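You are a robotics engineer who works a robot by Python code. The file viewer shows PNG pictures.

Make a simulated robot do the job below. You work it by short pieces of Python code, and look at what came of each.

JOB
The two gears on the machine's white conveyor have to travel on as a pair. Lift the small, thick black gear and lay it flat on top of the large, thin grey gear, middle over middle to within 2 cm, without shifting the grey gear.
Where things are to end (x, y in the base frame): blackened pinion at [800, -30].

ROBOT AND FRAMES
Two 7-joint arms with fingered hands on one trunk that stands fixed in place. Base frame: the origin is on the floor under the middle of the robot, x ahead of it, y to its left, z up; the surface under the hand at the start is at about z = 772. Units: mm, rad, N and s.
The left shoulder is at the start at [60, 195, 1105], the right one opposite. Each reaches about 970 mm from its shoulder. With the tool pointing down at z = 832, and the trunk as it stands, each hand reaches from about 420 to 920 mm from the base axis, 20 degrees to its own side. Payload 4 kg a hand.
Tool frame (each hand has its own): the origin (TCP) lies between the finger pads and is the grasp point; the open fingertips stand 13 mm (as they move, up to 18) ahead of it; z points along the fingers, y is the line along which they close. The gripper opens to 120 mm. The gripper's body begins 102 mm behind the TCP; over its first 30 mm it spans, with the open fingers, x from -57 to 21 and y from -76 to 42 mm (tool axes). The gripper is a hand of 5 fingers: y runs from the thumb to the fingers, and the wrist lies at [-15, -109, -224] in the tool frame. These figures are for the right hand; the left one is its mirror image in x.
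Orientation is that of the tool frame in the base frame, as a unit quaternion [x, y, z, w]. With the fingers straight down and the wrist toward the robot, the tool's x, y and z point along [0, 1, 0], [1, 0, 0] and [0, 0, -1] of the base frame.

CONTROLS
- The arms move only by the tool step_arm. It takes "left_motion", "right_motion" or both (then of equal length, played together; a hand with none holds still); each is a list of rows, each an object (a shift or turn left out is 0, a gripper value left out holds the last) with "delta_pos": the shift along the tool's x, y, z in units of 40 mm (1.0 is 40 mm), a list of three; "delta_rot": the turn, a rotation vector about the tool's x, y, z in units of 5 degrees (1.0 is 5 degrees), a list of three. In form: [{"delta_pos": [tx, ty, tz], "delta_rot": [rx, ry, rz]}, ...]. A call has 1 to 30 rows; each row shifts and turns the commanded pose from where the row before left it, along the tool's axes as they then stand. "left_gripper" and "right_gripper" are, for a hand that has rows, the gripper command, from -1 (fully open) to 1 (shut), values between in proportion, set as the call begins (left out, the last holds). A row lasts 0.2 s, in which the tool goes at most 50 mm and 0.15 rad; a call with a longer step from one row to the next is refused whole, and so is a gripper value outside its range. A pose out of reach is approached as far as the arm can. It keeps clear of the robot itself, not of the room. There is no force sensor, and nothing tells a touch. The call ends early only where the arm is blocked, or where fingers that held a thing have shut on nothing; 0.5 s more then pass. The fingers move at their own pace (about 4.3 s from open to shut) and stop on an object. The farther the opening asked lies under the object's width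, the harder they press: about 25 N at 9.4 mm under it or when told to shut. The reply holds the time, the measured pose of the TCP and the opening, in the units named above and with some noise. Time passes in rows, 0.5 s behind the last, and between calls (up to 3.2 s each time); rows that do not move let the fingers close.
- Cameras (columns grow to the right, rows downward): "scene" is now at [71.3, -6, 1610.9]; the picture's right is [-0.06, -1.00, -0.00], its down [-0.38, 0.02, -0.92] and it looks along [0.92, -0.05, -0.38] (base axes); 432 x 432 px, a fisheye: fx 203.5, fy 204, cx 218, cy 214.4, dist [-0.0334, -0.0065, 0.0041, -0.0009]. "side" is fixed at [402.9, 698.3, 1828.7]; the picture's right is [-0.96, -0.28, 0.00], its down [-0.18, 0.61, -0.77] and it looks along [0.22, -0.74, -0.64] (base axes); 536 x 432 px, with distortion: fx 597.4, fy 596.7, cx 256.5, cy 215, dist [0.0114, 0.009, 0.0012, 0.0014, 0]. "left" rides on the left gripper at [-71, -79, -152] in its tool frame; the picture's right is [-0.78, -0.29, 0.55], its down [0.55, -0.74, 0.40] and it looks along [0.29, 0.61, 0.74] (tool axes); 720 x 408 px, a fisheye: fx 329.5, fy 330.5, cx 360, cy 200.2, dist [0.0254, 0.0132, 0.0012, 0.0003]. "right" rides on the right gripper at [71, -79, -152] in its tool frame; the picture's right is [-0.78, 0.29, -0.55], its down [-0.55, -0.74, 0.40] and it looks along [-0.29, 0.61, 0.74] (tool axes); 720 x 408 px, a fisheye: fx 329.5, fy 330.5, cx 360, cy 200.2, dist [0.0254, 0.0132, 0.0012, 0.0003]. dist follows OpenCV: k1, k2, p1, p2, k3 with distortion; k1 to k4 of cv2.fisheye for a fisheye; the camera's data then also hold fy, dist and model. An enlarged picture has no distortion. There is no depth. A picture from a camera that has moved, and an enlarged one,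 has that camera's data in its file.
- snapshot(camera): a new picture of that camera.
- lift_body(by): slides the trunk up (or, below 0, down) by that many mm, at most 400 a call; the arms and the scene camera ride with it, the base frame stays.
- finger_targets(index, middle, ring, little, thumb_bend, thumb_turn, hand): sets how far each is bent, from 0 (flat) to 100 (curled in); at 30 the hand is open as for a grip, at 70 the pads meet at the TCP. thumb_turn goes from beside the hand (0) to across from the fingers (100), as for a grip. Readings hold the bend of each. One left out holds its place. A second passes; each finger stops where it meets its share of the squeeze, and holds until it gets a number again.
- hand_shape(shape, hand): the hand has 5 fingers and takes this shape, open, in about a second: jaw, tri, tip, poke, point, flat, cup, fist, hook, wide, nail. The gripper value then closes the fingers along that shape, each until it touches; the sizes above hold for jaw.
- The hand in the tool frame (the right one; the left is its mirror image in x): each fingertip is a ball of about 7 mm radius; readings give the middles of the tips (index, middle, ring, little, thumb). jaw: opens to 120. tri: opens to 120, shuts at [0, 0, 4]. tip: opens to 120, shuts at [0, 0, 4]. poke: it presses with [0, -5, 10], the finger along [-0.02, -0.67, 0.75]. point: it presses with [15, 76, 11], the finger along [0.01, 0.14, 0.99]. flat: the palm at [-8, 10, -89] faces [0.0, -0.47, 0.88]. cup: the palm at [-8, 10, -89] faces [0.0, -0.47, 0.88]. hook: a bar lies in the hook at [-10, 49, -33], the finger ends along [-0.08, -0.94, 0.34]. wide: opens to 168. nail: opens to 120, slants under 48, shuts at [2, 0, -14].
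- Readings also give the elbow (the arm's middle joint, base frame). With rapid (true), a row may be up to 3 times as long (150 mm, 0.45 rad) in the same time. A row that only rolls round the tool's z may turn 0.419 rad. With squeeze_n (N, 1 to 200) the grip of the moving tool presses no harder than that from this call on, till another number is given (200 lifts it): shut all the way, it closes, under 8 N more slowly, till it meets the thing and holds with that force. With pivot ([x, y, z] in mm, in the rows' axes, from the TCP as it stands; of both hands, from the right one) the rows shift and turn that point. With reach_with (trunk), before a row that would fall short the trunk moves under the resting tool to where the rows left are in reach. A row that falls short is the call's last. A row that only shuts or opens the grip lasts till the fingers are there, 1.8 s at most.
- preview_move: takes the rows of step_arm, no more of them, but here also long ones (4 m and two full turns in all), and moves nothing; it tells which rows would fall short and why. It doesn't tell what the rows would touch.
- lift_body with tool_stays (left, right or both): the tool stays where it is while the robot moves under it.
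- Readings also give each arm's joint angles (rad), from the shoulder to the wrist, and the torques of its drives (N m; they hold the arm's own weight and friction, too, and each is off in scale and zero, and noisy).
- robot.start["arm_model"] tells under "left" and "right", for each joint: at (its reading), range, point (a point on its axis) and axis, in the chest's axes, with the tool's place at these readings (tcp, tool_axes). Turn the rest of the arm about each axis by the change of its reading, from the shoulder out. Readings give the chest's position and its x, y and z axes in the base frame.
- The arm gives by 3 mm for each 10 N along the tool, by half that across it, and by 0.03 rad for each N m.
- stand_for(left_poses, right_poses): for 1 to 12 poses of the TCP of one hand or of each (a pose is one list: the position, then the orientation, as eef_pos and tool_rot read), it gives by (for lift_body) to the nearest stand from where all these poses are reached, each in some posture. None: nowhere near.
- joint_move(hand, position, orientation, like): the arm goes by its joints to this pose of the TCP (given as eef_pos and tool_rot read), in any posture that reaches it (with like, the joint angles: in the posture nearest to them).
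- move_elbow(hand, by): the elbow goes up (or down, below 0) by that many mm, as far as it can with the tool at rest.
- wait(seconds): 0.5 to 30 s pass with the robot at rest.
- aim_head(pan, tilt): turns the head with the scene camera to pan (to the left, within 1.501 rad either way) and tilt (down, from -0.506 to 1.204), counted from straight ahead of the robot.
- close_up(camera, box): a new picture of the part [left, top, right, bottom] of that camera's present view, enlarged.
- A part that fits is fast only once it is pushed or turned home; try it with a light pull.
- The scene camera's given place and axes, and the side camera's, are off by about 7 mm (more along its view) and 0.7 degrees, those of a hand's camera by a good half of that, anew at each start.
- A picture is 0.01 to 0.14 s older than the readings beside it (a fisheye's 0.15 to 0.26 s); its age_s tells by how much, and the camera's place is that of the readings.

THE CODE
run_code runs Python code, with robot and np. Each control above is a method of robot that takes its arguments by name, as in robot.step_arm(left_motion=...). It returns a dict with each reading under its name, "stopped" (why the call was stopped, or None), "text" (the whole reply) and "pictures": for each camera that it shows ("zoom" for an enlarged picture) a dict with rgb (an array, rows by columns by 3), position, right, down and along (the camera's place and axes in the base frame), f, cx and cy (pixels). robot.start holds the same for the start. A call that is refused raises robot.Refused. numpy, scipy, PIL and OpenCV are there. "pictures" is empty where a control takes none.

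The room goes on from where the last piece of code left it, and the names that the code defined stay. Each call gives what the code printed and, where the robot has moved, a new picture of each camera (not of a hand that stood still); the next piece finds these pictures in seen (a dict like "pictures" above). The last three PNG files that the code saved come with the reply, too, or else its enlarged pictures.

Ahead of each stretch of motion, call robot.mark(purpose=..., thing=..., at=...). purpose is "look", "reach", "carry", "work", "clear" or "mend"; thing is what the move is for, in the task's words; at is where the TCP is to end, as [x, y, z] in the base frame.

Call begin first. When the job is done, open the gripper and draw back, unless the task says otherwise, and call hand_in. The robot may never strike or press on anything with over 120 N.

Request:
begin()

```text
The code runs in /workdir/runs/start0.
time: 0.0
left_eef_pos: [474.1, 115.9, 1195.3]
left_tool_rot: [0.707, 0.707, 0.0, 0.0]
left_grip_width: 119.9
left_shape: jaw
left_bend: [30.0, 30.0, 30.0, 30.0, 30.0, 97.0]
left_fingertips: [[-5.9, 66.5, 4.5], [10.9, 66.7, 4.9], [28.5, 68.0, -0.5], [43.4, 68.8, -19.3], [0.3, -68.0, 1.8]]
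left_joint angles: [-0.384, -0.131, 0.227, 2.157, -0.794, 0.874, 0.949]
left_joint torques: [-0.91, -6.64, 3.4, -9.68, -1.54, -0.38, -0.05]
left_elbow: [49.1, 310.3, 1440.7]
right_eef_pos: [464.0, -242.5, 1182.0]
right_tool_rot: [0.707, 0.707, 0.0, 0.0]
right_grip_width: 119.7
right_shape: jaw
right_bend: [30.0, 30.0, 30.0, 30.0, 30.0, 97.0]
right_fingertips: [[6.7, 66.7, 5.2], [-10.4, 66.4, 5.2], [-28.3, 68.2, -0.5], [-43.0, 68.9, -17.5], [-0.4, -66.7, 2.1]]
right_joint angles: [0.017, -0.291, 0.283, 2.187, -0.557, 0.735, 0.483]
right_joint torques: [-2.06, -5.32, 2.76, -12.19, -1.58, -1.43, 0.05]
right_elbow: [-8.6, -300.8, 1438.7]
trunk travel left (down, up): [-527.0, 63.0]
chest position: [0.8, -0.2, 1105.4]
chest axes: [[1.0, 0.0, -0.0007], [0.0, 1.0, 0.0002], [0.0007, -0.0002, 1.0]]
head pan, tilt: [-0.058, 0.389]
at 0 s; pictures: scene, right, left, side
```

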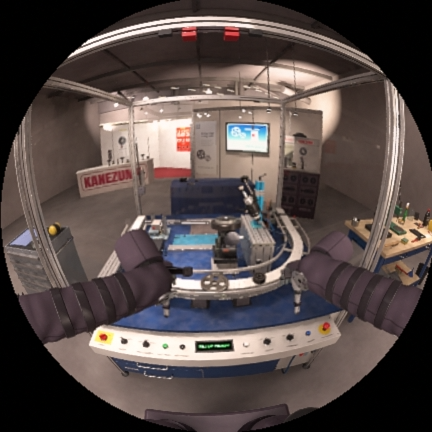

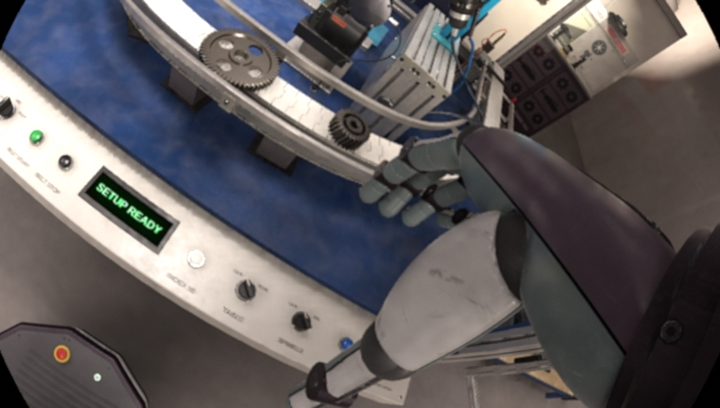

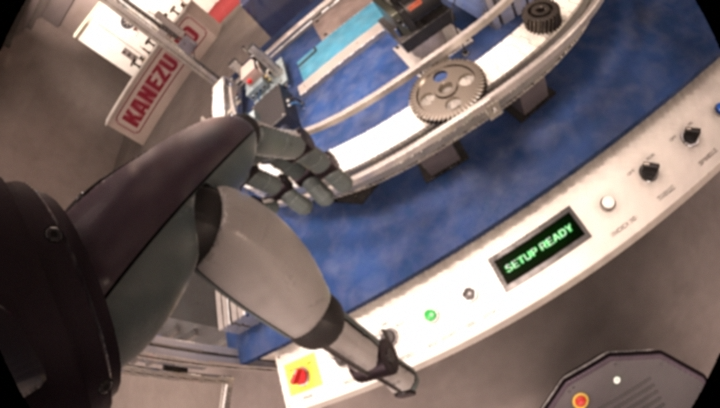

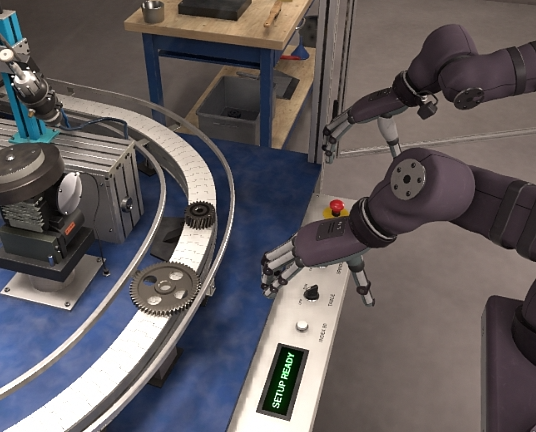

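```python
import json
print(robot.start.keys())
for c,p in robot.start['pictures'].items():
    print(c,{k:v for k,v in p.items() if k!='rgb'})
print(robot.start['arm_model'])
z1=robot.close_up(camera='side',box=[115,185,255,325])
z2=robot.close_up(camera='right',box=[190,15,390,165])
z3=robot.close_up(camera='scene',box=[190,245,280,315])
for z in (z1,z2,z3):
    print({k:(v if k!='rgb' else v.shape) for k,v in z['pictures']['zoom'].items()})
```

```text
dict_keys(['stopped', 'text', 'time', 'left_eef_pos', 'left_tool_rot', 'left_grip_width', 'left_shape', 'left_bend', 'left_fingertips', 'left_joint angles', 'left_joint torques', 'left_elbow', 'right_eef_pos', 'right_tool_rot', 'right_grip_width', 'right_shape', 'right_bend', 'right_fingertips', 'right_joint angles', 'right_joint torques', 'right_elbow', 'trunk travel left (down, up)', 'chest position', 'chest axes', 'head pan, tilt', 'pictures', 'arm_model'])
scene {'position': array([  71.3,   -6. , 1610.9]), 'right': array([-5.720e-02, -9.984e-01, -1.000e-04]), 'down': array([-0.3795,  0.0219, -0.9249]), 'along': array([ 0.9234, -0.0528, -0.3802]), 'f': 203.5, 'cx': 218.0, 'cy': 214.4, 'fy': 204.0, 'dist': array([-0.0334, -0.0065,  0.0041, -0.0009]), 'model': 'fisheye', 'age_s': 0.213}
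right {'position': array([ 384.9, -171.1, 1333.3]), 'right': array([ 0.2907, -0.7854,  0.5464]), 'down': array([-0.7359, -0.5485, -0.397 ]), 'along': array([ 0.6115, -0.2867, -0.7375]), 'f': 329.5, 'cx': 360.0, 'cy': 200.2, 'fy': 330.5, 'dist': array([0.0254, 0.0132, 0.0012, 0.0003]), 'model': 'fisheye', 'age_s': 0.203}
left {'position': array([ 395.8,   47.6, 1346.7]), 'right': array([-0.2918, -0.7846, -0.547 ]), 'down': array([-0.735 ,  0.5499, -0.3966]), 'along': array([ 0.612 ,  0.2863, -0.7372]), 'f': 329.5, 'cx': 360.0, 'cy': 200.2, 'fy': 330.5, 'dist': array([0.0254, 0.0132, 0.0012, 0.0003]), 'model': 'fisheye', 'age_s': 0.171}
side {'position': array([ 402.9,  698.3, 1828.7]), 'right': array([-0.9593, -0.2824,  0.    ]), 'down': array([-0.18  ,  0.6116, -0.7704]), 'along': array([ 0.2176, -0.739 , -0.6376]), 'f': 597.4, 'cx': 256.5, 'cy': 215.0, 'fy': 596.7, 'dist': array([0.0114, 0.009 , 0.0012, 0.0014, 0.    ]), 'model': 'radial', 'age_s': 0.113}
{'left': {'at': [-0.38485, -0.13142, 0.22654, 2.1581, -0.79343, 0.87406, 0.94981], 'range': [[-2.25147, 2.25147], [-1.46608, 2.05949], [-2.56563, 2.56563], [0.03491, 2.56563], [-2.86234, 2.86234], [-2.00713, 2.00713], [-3.00197, 3.00197]], 'point': [[59.3, 137.8, -155.8], [59.2, 194.8, 0.3], [46.3, 235.7, 96.9], [46.7, 312.4, 334.3], [143.9, 243.6, 342.0], [364.7, 131.3, 315.3], [406.8, 131.3, 259.4]], 'axis': [[-0.0007, 0.3431, 0.9393], [0.3756, 0.8706, -0.3177], [0.1221, -0.3863, -0.9143], [0.5723, 0.78, -0.2532], [-0.7427, 0.6239, 0.2433], [0.6492, 0.5819, 0.4898], [-0.6024, 0.0002, 0.7982]], 'slides': [False, False, False, False, False, False, False], 'tcp': [473.4, 116.2, 91.7], 'tool_axes': [[0.0, 1.0, -0.0003], [1.0, 0.0, 0.0007], [0.0007, -0.0003, -1.0]]}, 'right': {'at': [0.01798, -0.29199, 0.28327, 2.1876, -0.55763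, 0.73409, 0.48328], 'range': [[-2.25147, 2.25147], [-1.46608, 2.05949], [-2.56563, 2.56563], [0.03491, 2.56563], [-2.86234, 2.86234], [-2.00713, 2.00713], [-3.00197, 3.00197]], 'point': [[59.3, -137.5, -155.8], [59.2, -194.4, 0.4], [28.7, -228.6, 95.6], [-7.6, -302.6, 331.1], [107.9, -274.0, 339.8], [353.4, -256.6, 301.3], [395.6, -256.6, 245.4]], 'axis': [[0.0007, 0.3427, -0.9394], [0.0178, 0.9393, 0.3427], [-0.2885, -0.3234, 0.9013], [-0.2506, 0.9339, 0.2549], [0.9207, 0.3113, -0.2355], [-0.371, 0.8854, -0.28], [0.6023, -0.0001, -0.7983]], 'slides': [False, False, False, False, False, False, False], 'tcp': [462.2, -241.6, 77.7], 'tool_axes': [[-0.0001, 1.0, -0.0002], [1.0, 0.0001, 0.0006], [0.0006, -0.0002, -1.0]]}}
{'position': array([ 402.9,  698.3, 1828.7]), 'right': array([-0.9593, -0.2824,  0.    ]), 'down': array([-0.18  ,  0.6116, -0.7704]), 'along': array([ 0.2176, -0.739 , -0.6376]), 'f': 1850.4, 'cx': 489.5, 'cy': 93.1, 'age_s': 0.113, 'rgb': (434, 536, 3)}
{'position': array([ 384.9, -171.1, 1333.3]), 'right': array([ 0.2907, -0.7854,  0.5464]), 'down': array([-0.7359, -0.5485, -0.397 ]), 'along': array([ 0.6115, -0.2867, -0.7375]), 'f': 987.4, 'cx': 620.2, 'cy': 749.7, 'age_s': 0.203, 'rgb': (720, 720, 3)}
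{'position': array([  71.3,   -6. , 1610.9]), 'right': array([-5.720e-02, -9.984e-01, -1.000e-04]), 'down': array([-0.3795,  0.0219, -0.9249]), 'along': array([ 0.9234, -0.0528, -0.3802]), 'f': 860.6, 'cx': 131.3, 'cy': -92.7, 'age_s': 0.213, 'rgb': (432, 432, 3)}
at 0 s; pictures: 002_zoom.png, 003_zoom.png, 004_zoom.png
```

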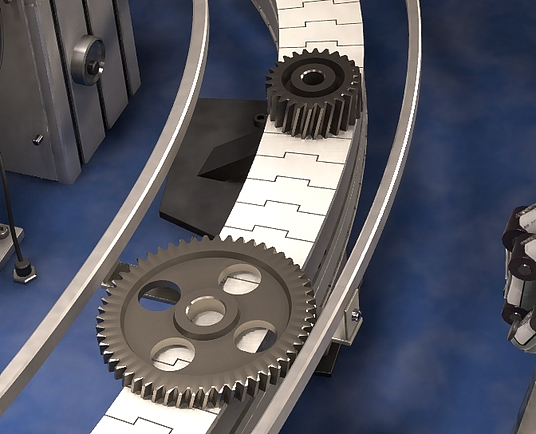

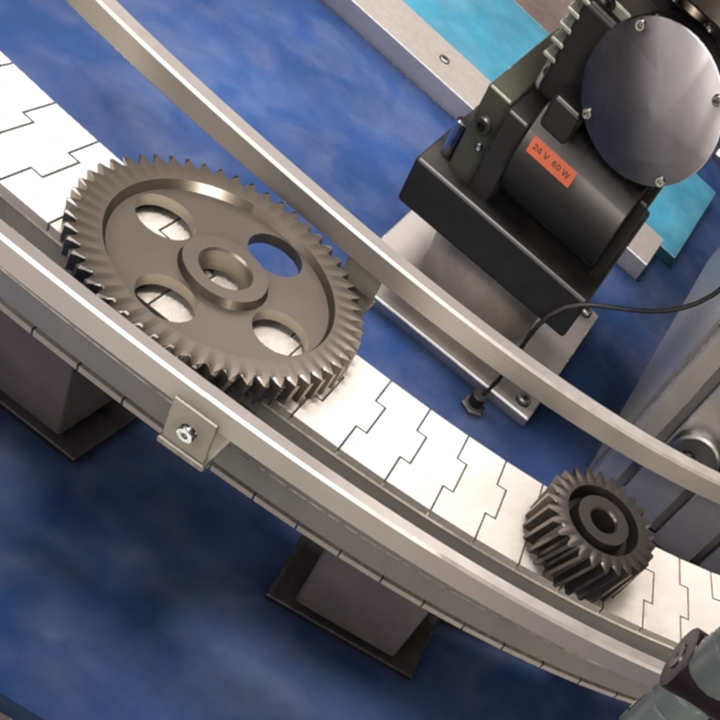

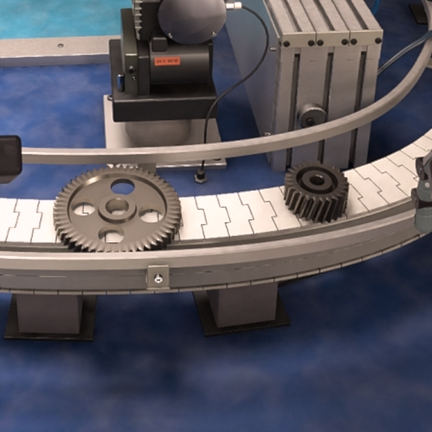

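```python
from PIL import Image
Z={}
def cu(name,cam,box):
    r=robot.close_up(camera=cam,box=box); Z[name]=r['pictures']['zoom']; return Z[name]
Z['s0']=z1['pictures']['zoom'];Z['r0']=z2['pictures']['zoom'];Z['c0']=z3['pictures']['zoom']
cu('l0','left',[395,0,585,140])
cu('sP','side',[165,185,235,245])
cu('rP','right',[310,90,390,170])
for n in ['l0','sP','rP']:
    print({k:(v if k!='rgb' else v.shape) for k,v in Z[n].items()})
```

```text
{'position': array([ 395.8,   47.6, 1346.7]), 'right': array([-0.2918, -0.7846, -0.547 ]), 'down': array([-0.735 ,  0.5499, -0.3966]), 'along': array([ 0.612 ,  0.2863, -0.7372]), 'f': 888.4, 'cx': -95.8, 'cy': 803.7, 'age_s': 0.171, 'rgb': (720, 720, 3)}
{'position': array([ 402.9,  698.3, 1828.7]), 'right': array([-0.9593, -0.2824,  0.    ]), 'down': array([-0.18  ,  0.6116, -0.7704]), 'along': array([ 0.2176, -0.739 , -0.6376]), 'f': 4312.5, 'cx': 676.0, 'cy': 217.2, 'age_s': 0.113, 'rgb': (434, 536, 3)}
{'position': array([ 384.9, -171.1, 1333.3]), 'right': array([ 0.2907, -0.7854,  0.5464]), 'down': array([-0.7359, -0.5485, -0.397 ]), 'along': array([ 0.6115, -0.2867, -0.7375]), 'f': 2685.9, 'cx': 445.1, 'cy': 949.7, 'age_s': 0.203, 'rgb': (720, 720, 3)}
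at 0 s; pictures: 005_zoom.png, 006_zoom.png, 007_zoom.png
```

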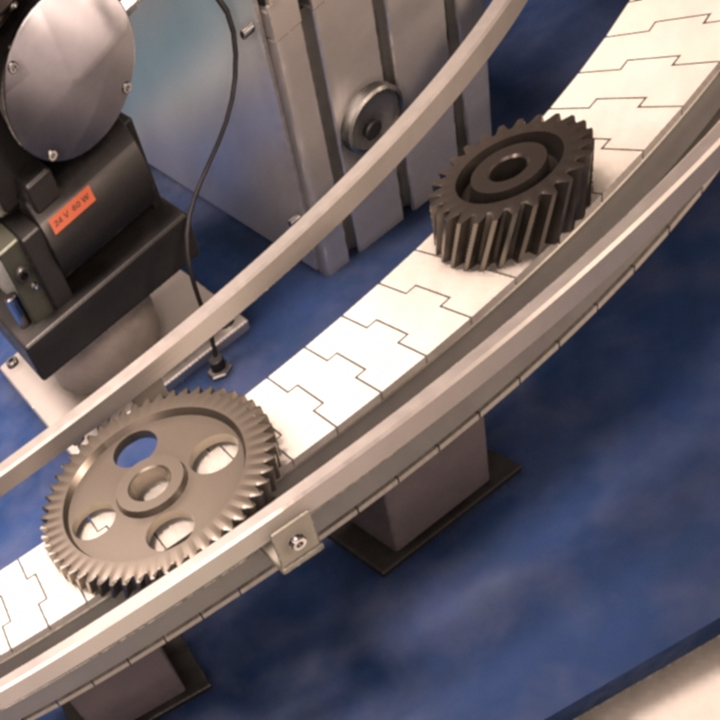

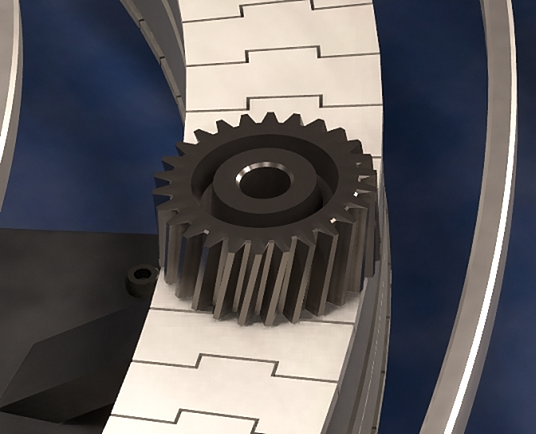

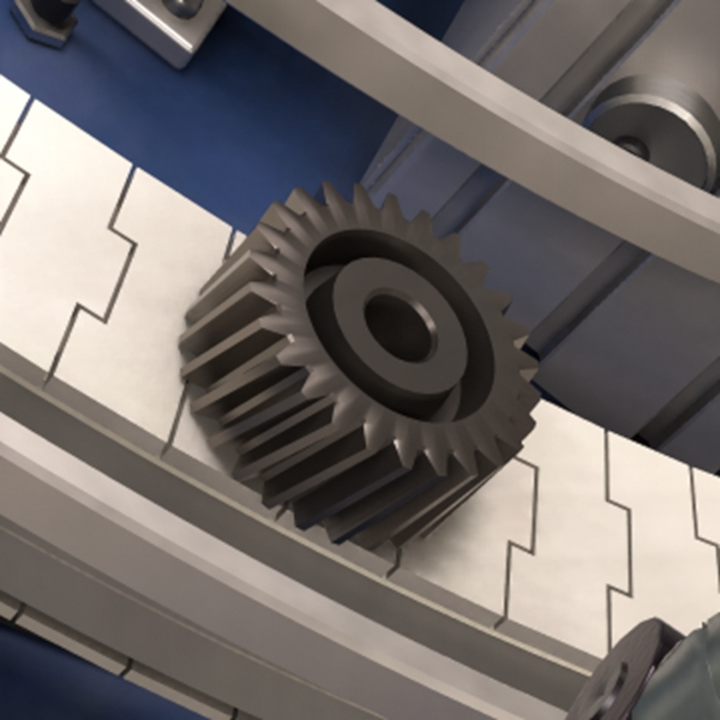

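```python
def ray(p,u,v):
    d=p['along']+p['right']*(u-p['cx'])/p['f']+p['down']*(v-p['cy'])/p['f']
    return p['position'],d/np.linalg.norm(d)
def tri(obs,verbose=True):
    A=np.zeros((3,3));b=np.zeros(3);R=[]
    for n,u,v in obs:
        o,d=ray(Z[n],u,v);M=np.eye(3)-np.outer(d,d);A+=M;b+=M@o;R.append((o,d,M))
    X=np.linalg.solve(A,b)
    if verbose: print(X.round(1),[ (M@(o-X)).round(1) for o,d,M in R])
    return X
def onz(n,u,v,z):
    o,d=ray(Z[n],u,v);return o+d*(z-o[2])/d[2]
def proj(n,X):
    p=Z[n];d=np.asarray(X)-p['position'];w=d@p['along']
    return np.stack([p['cx']+p['f']*(d@p['right'])/w,p['cy']+p['f']*(d@p['down'])/w],-1)
P=tri([('sP',263.5,180),('rP',400.5,325),('l0',509.5,167),('c0',317.5,180)])
tri([('rP',400.5,325),('l0',509.5,167)])
G=tri([('s0',206,311),('r0',224.5,269),('l0',150.5,483),('c0',118,206)])
tri([('r0',224.5,269),('l0',150.5,483)])
B=tri([('r0',186,434),('l0',297.5,543),('c0',158,279),('s0',357,316)])
tri([('r0',186,434),('l0',297.5,543)])
cu('sG','side',[122,252,208,324]);cu('rG','right',[193,15,287,105]);cu('lG','left',[402,45,494,135])
```

```text
[ 815.2 -250.4  979.1] [array([ 1.9, -7. ,  8.9]), array([-3.9, -0.7, -4.5]), array([ 3.1,  9.2, -3.6]), array([-1.1, -1.6, -0.7])]
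[ 839.2 -256.3  954.2] [array([-1.5,  0.1, -1.8]), array([ 1.5, -0.1,  1.8])]
[801.4 -28.4 967.7] [array([ 4.4, -5.1,  6.4]), array([-3.5,  0.1, -3.8]), array([ 0.5,  9.9, -1.2]), array([-1.5, -4.9, -1.4])]
[819.3 -21.5 947.5] [array([-1.4,  0.1, -1.5]), array([ 1.4, -0.1,  1.5])]
[713.9 -64.6 952.6] [array([-4.2, -0.7, -3.8]), array([ 1.8, 10.3, -1.2]), array([-1.7, -4.2, -1.2]), array([ 4.1, -5.3,  6.2])]
[730.4 -59.5 928.8] [array([-2.2,  0.1, -1.8]), array([ 2.2, -0.1,  1.8])]
at 0 s; pictures: 008_zoom.png, 009_zoom.png, 010_zoom.png
```

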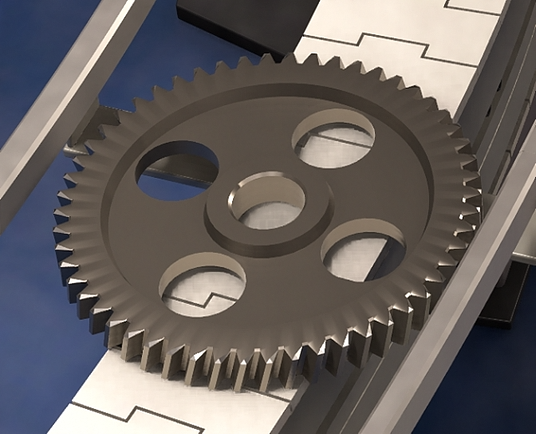

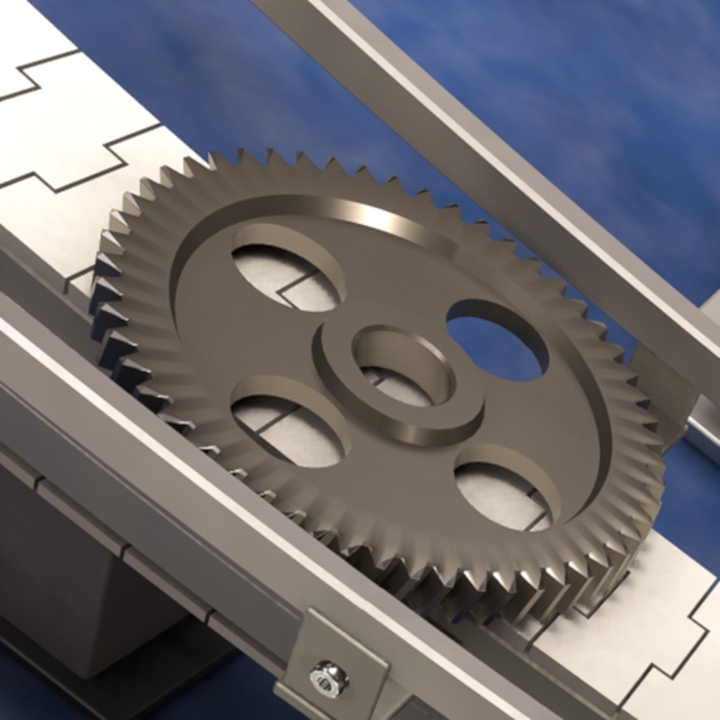

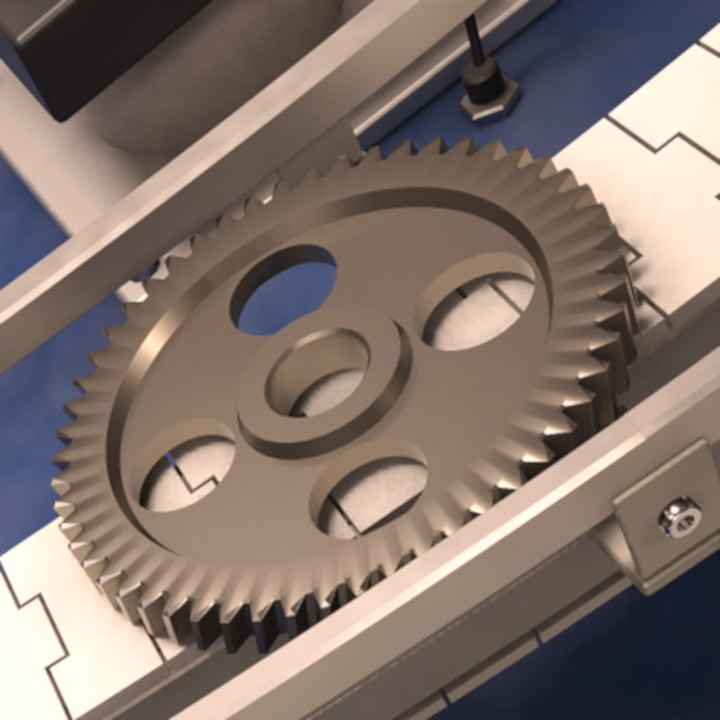

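```python
cu('sD','side',[235,275,375,425]);cu('rD','right',[15,115,215,285]);cu('lD','left',[415,175,635,335])
```

```text
at 0 s; pictures: 011_zoom.png, 012_zoom.png, 013_zoom.png
```

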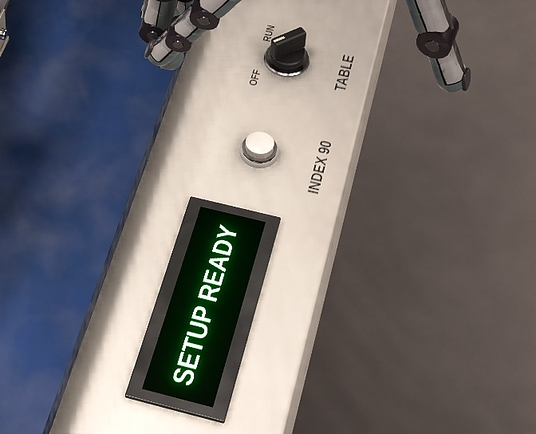

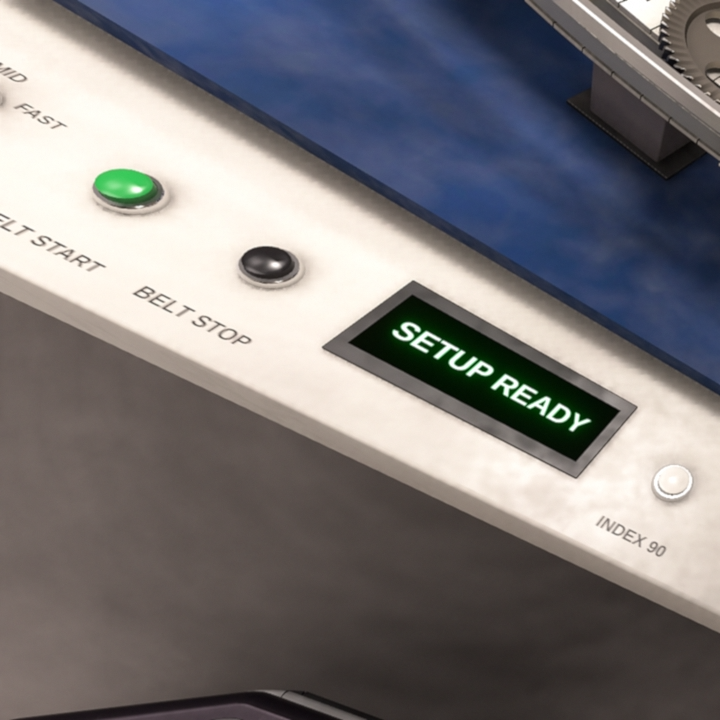

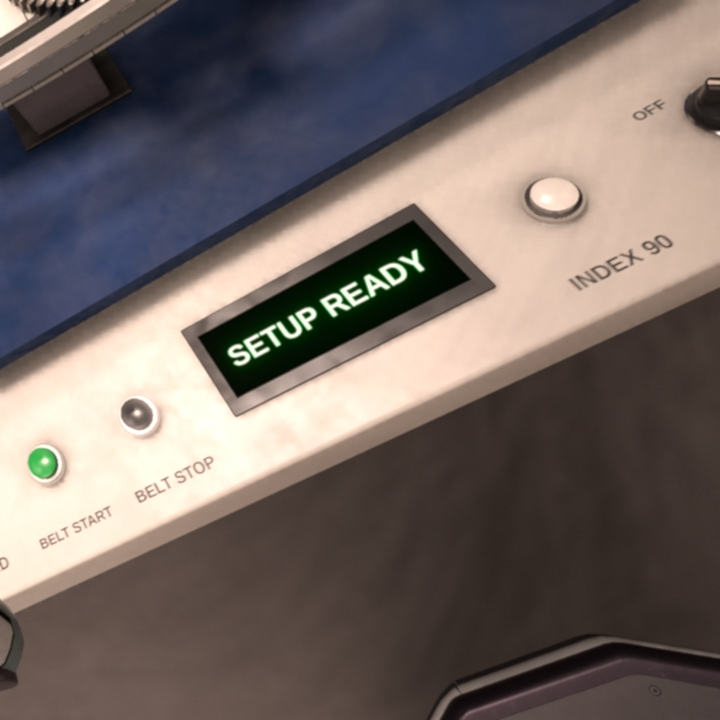

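```python
cu('cD','scene',[155,315,280,375]);cu('sRH','side',[310,80,420,180]);cu('sLH','side',[250,215,390,325])
```

```text
at 0 s; pictures: 014_zoom.png, 015_zoom.png, 016_zoom.png
```

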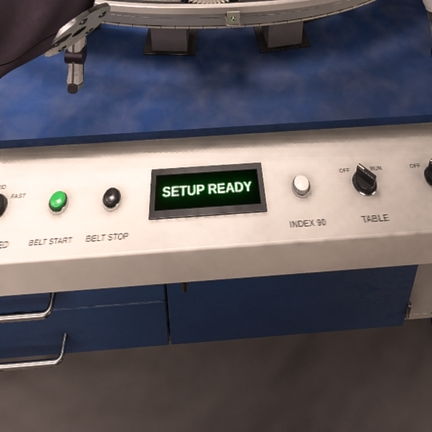

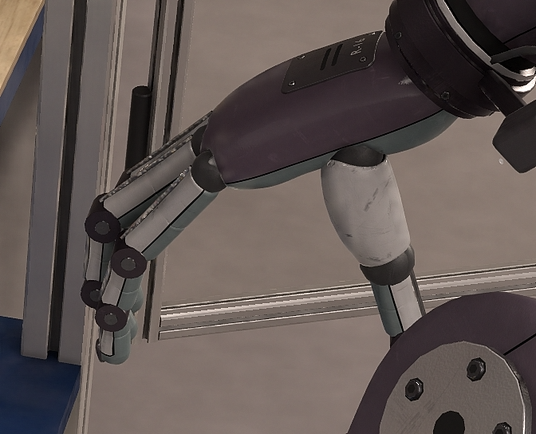

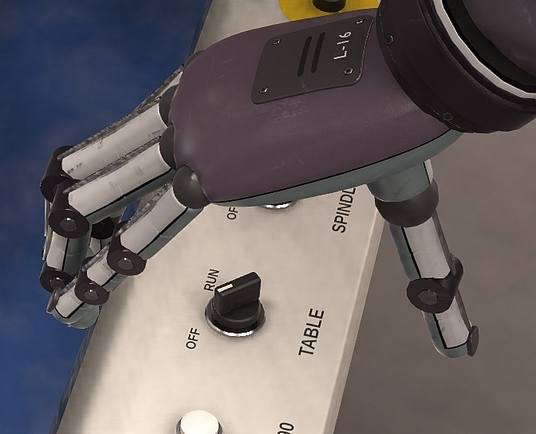

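```python
from scipy.spatial.transform import Rotation as Rot
import cv2
S=robot.start
def tips(r,h):
    R=Rot.from_quat(r[h+'_tool_rot']).as_matrix()
    return np.array(r[h+'_eef_pos'])+np.array(r[h+'_fingertips'])@R.T
def overlay(n,pts,fn,rad=7):
    im=Z[n]['rgb'].copy()
    for X in pts:
        u,v=proj(n,X); w=(X-Z[n]['position'])@Z[n]['along']
        print(n,round(u,1),round(v,1))
        cv2.circle(im,(int(u),int(v)),max(1,int(rad*Z[n]['f']/w)),(255,255,0),1)
    Image.fromarray(im).save(fn)
cu('rH','right',[270,120,560,408])
overlay('sLH',tips(S,'left'),'a.png');overlay('cD',tips(S,'left'),'b.png');overlay('rH',tips(S,'right'),'c.png')
print(proj('sRH',tips(S,'right')))
```

```text
sLH 114.3 286.9
sLH 102.4 319.0
sLH 87.0 342.3
sLH 74.8 336.3
sLH 467.0 369.9
cD 95.6 -15.2
cD 81.1 -14.5
cD 65.6 -18.3
cD 50.7 -31.2
cD 64.0 87.4
rH 228.9 156.2
rH 266.3 184.1
rH 315.6 201.6
rH 380.8 204.6
rH 97.5 601.7
[[120.93070929 375.26204998]
 [128.94656654 354.08188406]
 [133.54228048 321.03042449]
 [141.27671842 271.3714384 ]
 [431.9513838  410.73396657]]
at 0 s; pictures: a.png, b.png, c.png
```

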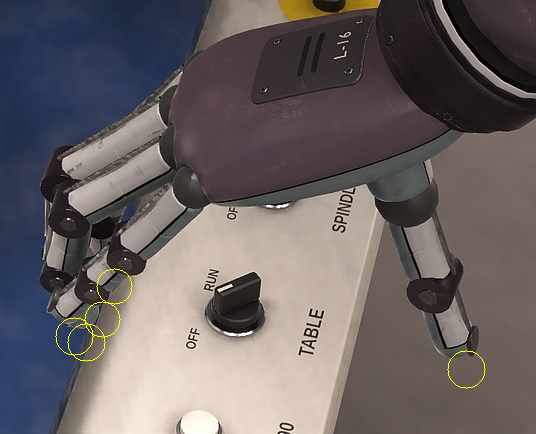

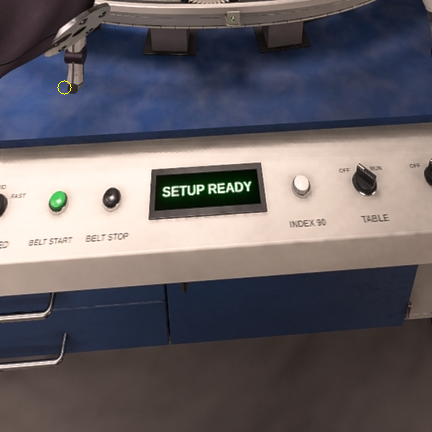

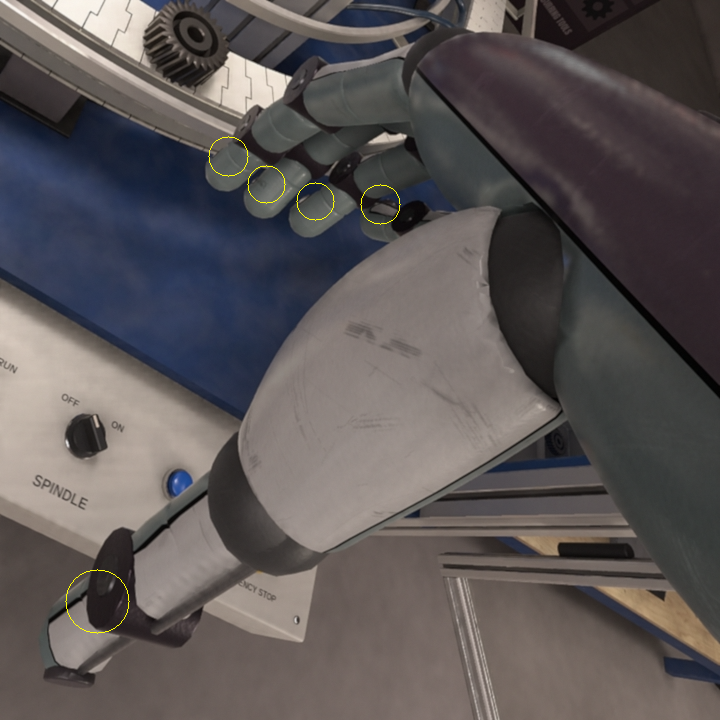

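```python
cu('rF','right',[350,140,470,240]);cu('lF','left',[240,135,360,235]);cu('lT','left',[340,320,430,408])
overlay('rF',tips(S,'right')[:4],'a.png');overlay('lF',tips(S,'left')[:4],'b.png');overlay('lT',tips(S,'left')[4:],'c.png')
```

```text
rF 123.5 339.9
rF 233.0 421.4
rF 377.3 472.7
rF 568.1 481.3
lF 669.7 364.6
lF 563.4 443.0
lF 424.2 496.9
lF 222.5 500.1
lT 578.2 570.0
at 0 s; pictures: a.png, b.png, c.png
```

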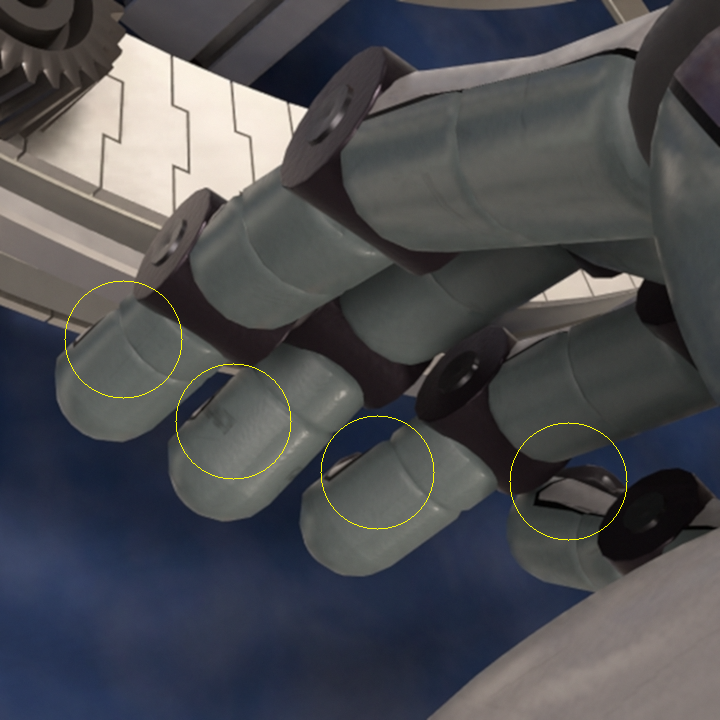

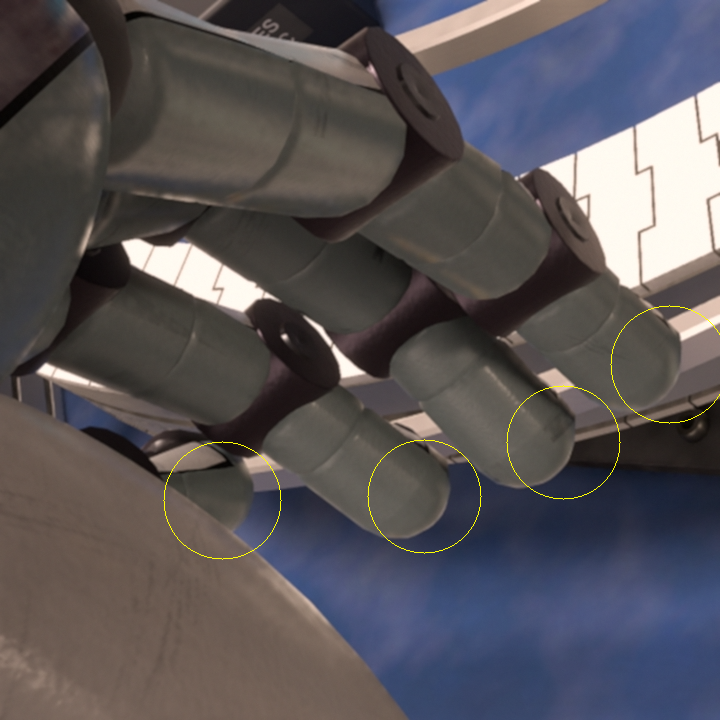

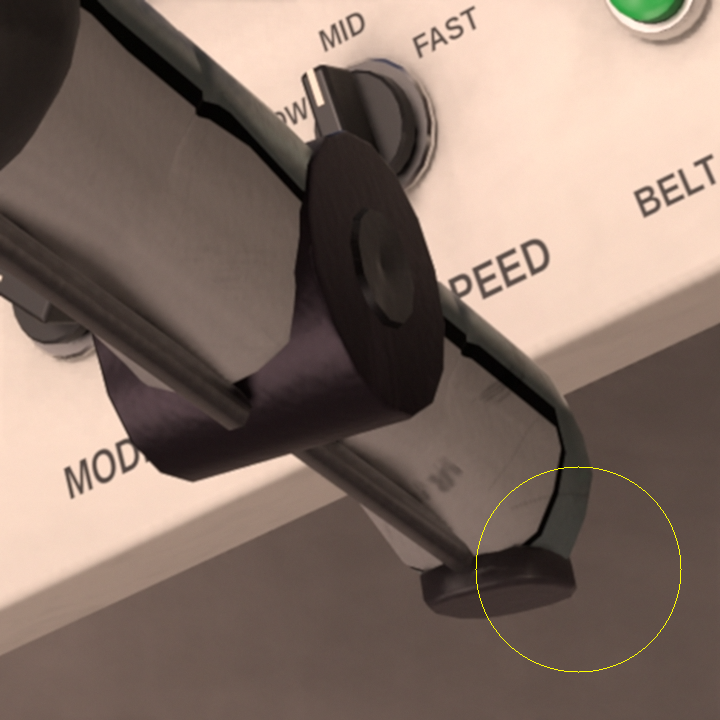

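```python
from scipy.optimize import least_squares
OBS={
'P':[('sP',263.5,180),('rP',400.5,325),('l0',509.5,167),('c0',317.5,180)],
'G':[('sG',266.5,200.5),('rG',403.5,366),('lG',317.5,372.5),('c0',118,206)],
'B':[('rG',326,682),('lG',685,520),('c0',158,279),('s0',358,316)],
'h1':[('sG',177,171),('rG',497,340),('lG',283.5,290),('c0',123,186)],
'h2':[('sG',334,138),('rG',508,487),('lG',475,302)],
'h3':[('sG',363,250),('rG',291,421),('lG',368.5,489)],
'h4':[('sG',202.5,284),('rG',289,267),('lG',183,465)],
'dTL':[('sD',143,389),('rD',410,294),('lD',198,336),('cD',156,176)],
'dBL':[('sD',213,407),('rD',348,342),('lD',238,398),('cD',155,211)],
'dTR':[('sD',200,206),('rD',619,409),('lD',413,220),('cD',257,169)],
'dBR':[('sD',266,222),('rD',576,461),('lD',470,279),('cD',261,204)],
'wb':[('sD',259,144),('rD',674,481),('lD',553,194),('cD',302,183)],
'gb':[('rD',124,185),('lD',42,462),('cD',58,199)],
'm1':[('r0',588,114),('l0',53,155),('c0',171,35)],
'm2':[('r0',660,182),('l0',127,88),('c0',213,34)],
'm3':[('r0',641,26),('l0',13,67)],
}
tl=tips(S,'left');tr=tips(S,'right')
KN=[('rF',114,383,tr[0]),('rF',226,463,tr[1]),('rF',357,519,tr[2]),('rF',567,530,tr[3]),('rH',76,636,tr[4]),
('lF',623,352,tl[0]),('lF',518,432,tl[1]),('lF',394,482,tl[2]),('lF',195,485,tl[3]),('lT',485,480,tl[4]),
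('sLH',453,340,tl[4]),('sLH',66,305,tl[3]),('sRH',114,348,tr[0]),('cD',74,86,tl[4])]
cams='srlc'
def camR(p): return np.stack([p['right'],p['down'],p['along']],1)
def corr(n,x):
    p=dict(Z[n]);i=cams.index(n[0]);e=x[6*i:6*i+6]
    R=camR(p);p['position']=p['position']+R@e[:3];R=R@Rot.from_rotvec(e[3:]).as_matrix()
    p['right'],p['down'],p['along']=R.T;return p
def pj(p,X):
    d=np.asarray(X)-p['position'];w=d@p['along']
    return np.stack([p['cx']+p['f']*(d@p['right'])/w,p['cy']+p['f']*(d@p['down'])/w],-1)
def solve():
    global XC,PT
    names=list(OBS)
    x0=np.concatenate([np.zeros(24)]+[tri(OBS[k],False) for k in names])
    def res(x,vb=False):
        r=[];C={n:corr(n,x) for n in Z}
        for j,k in enumerate(names):
            X=x[24+3*j:27+3*j]
            for n,u,v in OBS[k]:
                o,d=ray(C[n],u,v);e=np.cross(d,X-o);L=np.linalg.norm(X-o)
                r+=list(e/np.hypot(0.5,1.0*L/C[n]['f']))
                if vb and np.linalg.norm(e)>1.2: print(k,n,np.linalg.norm(e).round(1))
        for n,u,v,X in KN:
            o,d=ray(C[n],u,v);e=np.cross(d,X-o);r+=list(e/1.6)
            if vb: print('kn',n,np.linalg.norm(e).round(1))
        for i,c in enumerate(cams):
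            s=1 if c in 'sc' else .6
            r+=list(x[6*i:6*i+3]/(np.array([5,5,8])*s));r+=list(x[6*i+3:6*i+6]/(np.radians(.5)*s))
        return np.array(r)
    sol=least_squares(res,x0,x_scale='jac');res(sol.x,True);XC=sol.x[:24]
    cov=np.linalg.inv(sol.jac.T@sol.jac);sd=np.sqrt(np.diag(cov))
    PT={k:sol.x[24+3*j:27+3*j] for j,k in enumerate(names)}
    for i,c in enumerate(cams): print(c,XC[6*i:6*i+3].round(1),np.degrees(XC[6*i+3:6*i+6]).round(2))
    for j,k in enumerate(names): print(k,PT[k].round(1),sd[24+3*j:27+3*j].round(1))
solve()
```

```text
m2 c0 1.4
kn rF 0.5
kn rF 0.2
kn rF 1.8
kn rF 0.4
kn rH 1.6
kn lF 1.1
kn lF 1.1
kn lF 0.8
kn lF 0.6
kn lT 0.4
kn sLH 1.2
kn sLH 0.5
kn sRH 0.4
kn cD 1.0
s [ 2.2  4.6 -3.2] [-0.39  0.05 -0.06]
r [ 1.8 -3.6  3.6] [ 0.25 -0.15 -0.54]
l [ 4.3  1.4 -7.5] [ 0.11  0.22 -0.11]
c [ -3.6  -4.1 -11. ] [-0.07 -0.07  0.3 ]
P [ 810.3 -247.   980.2] [2.5 1.6 2.5]
G [801.  -26.1 964.1] [2.2 1.1 2.3]
B [712.4 -63.4 948.4] [1.9 1.  2.3]
h1 [836.8 -33.8 960. ] [2.4 1.1 2.4]
h2 [792.7 -62.5 960.1] [2.2 1.1 2.3]
h3 [764.5 -18.4 959.8] [2.  1.  2.3]
h4 [808.2  10.2 960.1] [2.3 1.1 2.3]
dTL [573.5  69.7 776.8] [1.8 1.3 3.3]
dBL [524.4  69.4 776.4] [1.6 1.3 3.3]
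dTR [574.  -88.9 777.6] [1.8 1.4 3.6]
dBR [524.5 -89.5 776.5] [1.7 1.4 3.6]
wb [ 544.9 -155.3  782.5] [1.7 1.5 3.7]
gb [544.1 214.1 785.2] [2.3 2.4 5.4]
m1 [1053.4 -108.7 1024. ] [5.8 1.7 3.4]
m2 [1053.6 -167.  1023.7] [5.9 1.9 3.5]
m3 [1054.8 -108.5 1082.6] [5.8 1.6 3. ]
at 0 s; pictures: none, as the robot has not moved
```

```python
def C(n): return corr(n,XC)
def onz(n,u,v,z):
    o,d=ray(C(n),u,v);return o+d*(z-o[2])/d[2]
def tric(obs):
    A=np.zeros((3,3));b=np.zeros(3);R=[]
    for n,u,v in obs:
        o,d=ray(C(n),u,v);M=np.eye(3)-np.outer(d,d);A+=M;b+=M@o;R.append((o,d,M))
    X=np.linalg.solve(A,b);print(X.round(1),[np.linalg.norm(M@(o-X)).round(1) for o,d,M in R]);return X
P=PT['P'];G=PT['G']
for u,v in [(154,191),(377,173),(270,113),(271,244)]:
    X=onz('sP',u,v,P[2]);print('pin r',np.linalg.norm(X-P).round(1))
for u,v in [(53,229),(481,192),(290,53),(233,352)]:
    X=onz('sG',u,v,G[2]);print('G r',np.linalg.norm(X-G).round(1))
for u,v in [(207,205),(328,197)]:
    X=onz('sG',u,v,G[2]);print('hub r',np.linalg.norm(X-G).round(1))
# belt seam ends
tric([('s0',257,154),('r0',507,462),('l0',416,250)])
tric([('s0',247,178),('r0',467,437),('l0',379,283)])
tric([('s0',237,202),('r0',430,409),('l0',342,315)])
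tric([('s0',336,189),('r0',424,518),('l0',471,318)])
tric([('s0',326,215),('r0',380,486),('l0',426,356)])
def circ(c,r,z): 
    t=np.linspace(0,2*np.pi,90);return np.stack([c[0]+r*np.cos(t),c[1]+r*np.sin(t),z+0*t],1)
# top views of the rails at several heights
def ortho(n,z,x0=680,x1=960,y0=-380,y1=60,s=2):
    xs=np.arange(x1,x0,-1/s);ys=np.arange(y1,y0,-1/s)
    X=np.stack(np.meshgrid(xs,ys,indexing='ij')+[np.full((len(xs),len(ys)),z)],-1) if isinstance(np.meshgrid(xs,ys),list) else np.stack(list(np.meshgrid(xs,ys,indexing='ij'))+[np.full((len(xs),len(ys)),z)],-1)
    uv=pj(C(n),X).astype(np.float32)
    return cv2.remap(Z[n]['rgb'],uv[...,0],uv[...,1],cv2.INTER_LINEAR)
for z,fn in [(965,'a.png'),(980,'b.png')]:
    Image.fromarray(np.vstack([np.hstack([ortho('s0',z,s=1.5),ortho('c0',z,s=1.5)]),np.hstack([ortho('r0',z,s=1.5),(ortho('s0',z,s=1.5)//2+ortho('r0',z,s=1.5)//2)])])).save(fn)
```

```text
pin r 33.8
pin r 34.9
pin r 33.1
pin r 30.9
G r 68.9
G r 69.9
G r 68.9
G r 64.7
hub r 19.3
hub r 20.0
[ 829.9 -194.8  954. ] [np.float64(7.5), np.float64(6.5), np.float64(13.1)]
[ 827.2 -170.4  953.3] [np.float64(7.8), np.float64(7.3), np.float64(14.2)]
[ 825.1 -146.4  953.3] [np.float64(8.2), np.float64(7.4), np.float64(14.4)]
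[ 762.3 -177.4  952.9] [np.float64(8.2), np.float64(8.8), np.float64(15.1)]
[ 760.2 -151.3  953. ] [np.float64(8.4), np.float64(8.5), np.float64(15.3)]
at 0 s; pictures: a.png, b.png
```

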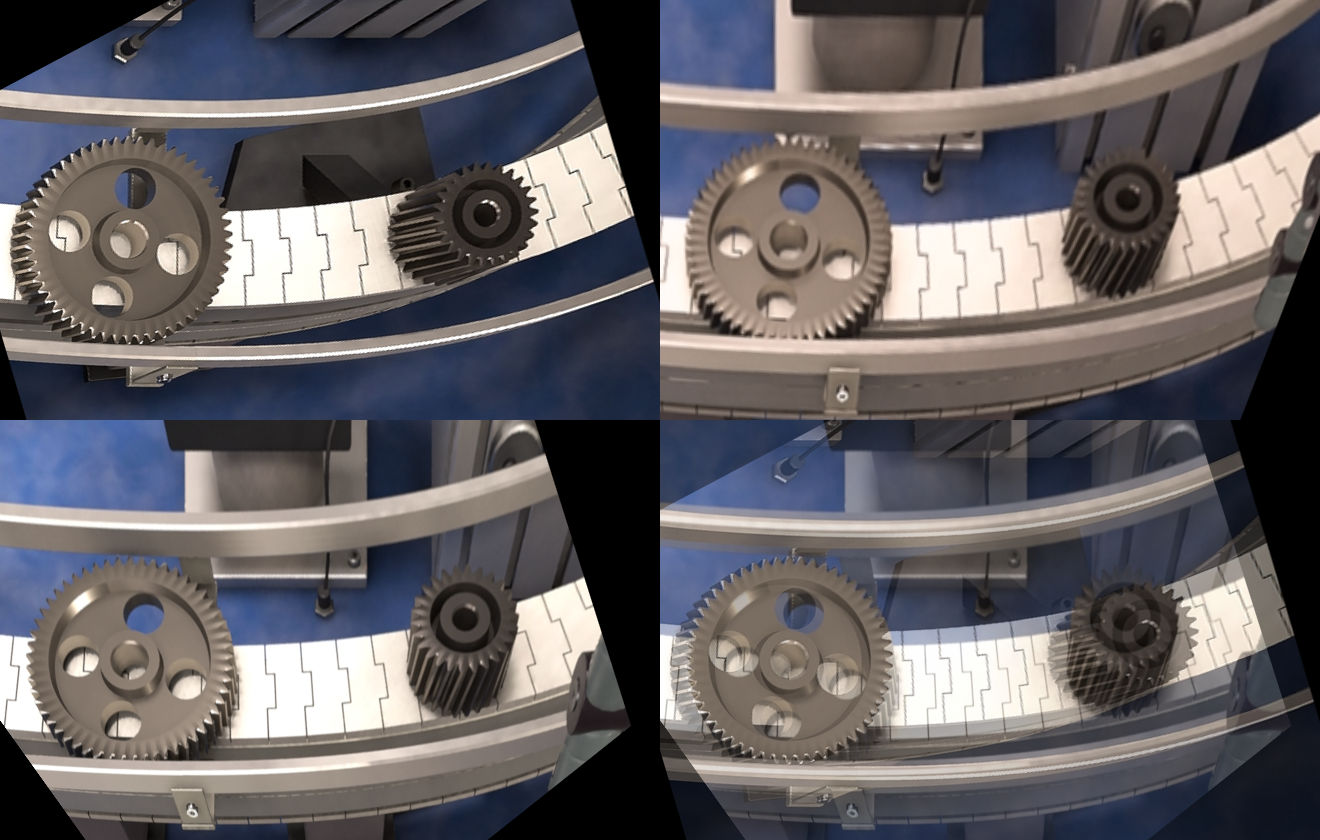

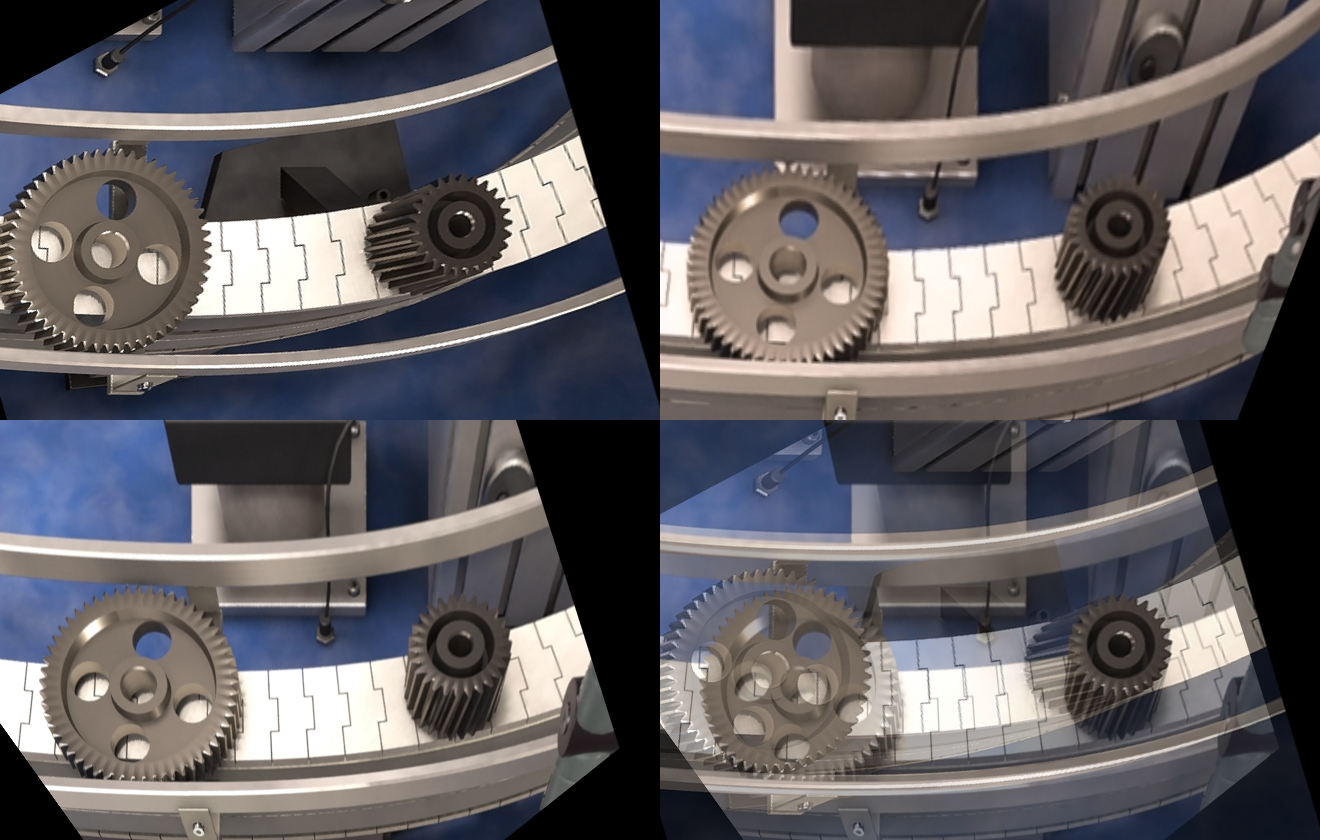

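```python
tric([('s0',257,154),('r0',507,462),('l0',379,283)])
tric([('s0',247,178),('r0',507,462),('l0',379,283)])
tric([('s0',237,202),('r0',467,437),('l0',342,315)])
tric([('s0',247,178),('r0',467,437),('l0',342,315)])
tric([('s0',336,189),('r0',424,518),('l0',426,356)])
tric([('s0',326,215),('r0',424,518),('l0',426,356)])
for z,fn in [(946,'a.png')]:
    Image.fromarray(np.vstack([np.hstack([ortho('s0',z,s=1.5),ortho('l0',z,s=1.5)]),np.hstack([ortho('r0',z,s=1.5),(ortho('s0',z,s=1.5)//2+ortho('r0',z,s=1.5)//2)])])).save(fn)
cu('cW','scene',[150,165,330,345]);cu('sW','side',[0,0,330,330])
Image.fromarray(Z['cW']['rgb']).resize((864,864),Image.LANCZOS).save('b.png');Image.fromarray(Z['sW']['rgb']).resize((1072,868),Image.LANCZOS).save('c.png')
```

```text
[ 832.4 -188.   951. ] [np.float64(0.3), np.float64(0.4), np.float64(0.6)]
[ 843.2 -188.7  936.8] [np.float64(9.3), np.float64(3.7), np.float64(6.4)]
[ 840.1 -163.2  936.7] [np.float64(8.9), np.float64(2.9), np.float64(7.1)]
[ 829.6 -163.2  950.7] [np.float64(0.1), np.float64(0.7), np.float64(0.8)]
[ 765.3 -170.2  948.7] [np.float64(1.7), np.float64(3.4), np.float64(1.9)]
[ 775.9 -170.8  932.6] [np.float64(7.4), np.float64(1.2), np.float64(8.1)]
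at 0 s; pictures: a.png, b.png, c.png
```

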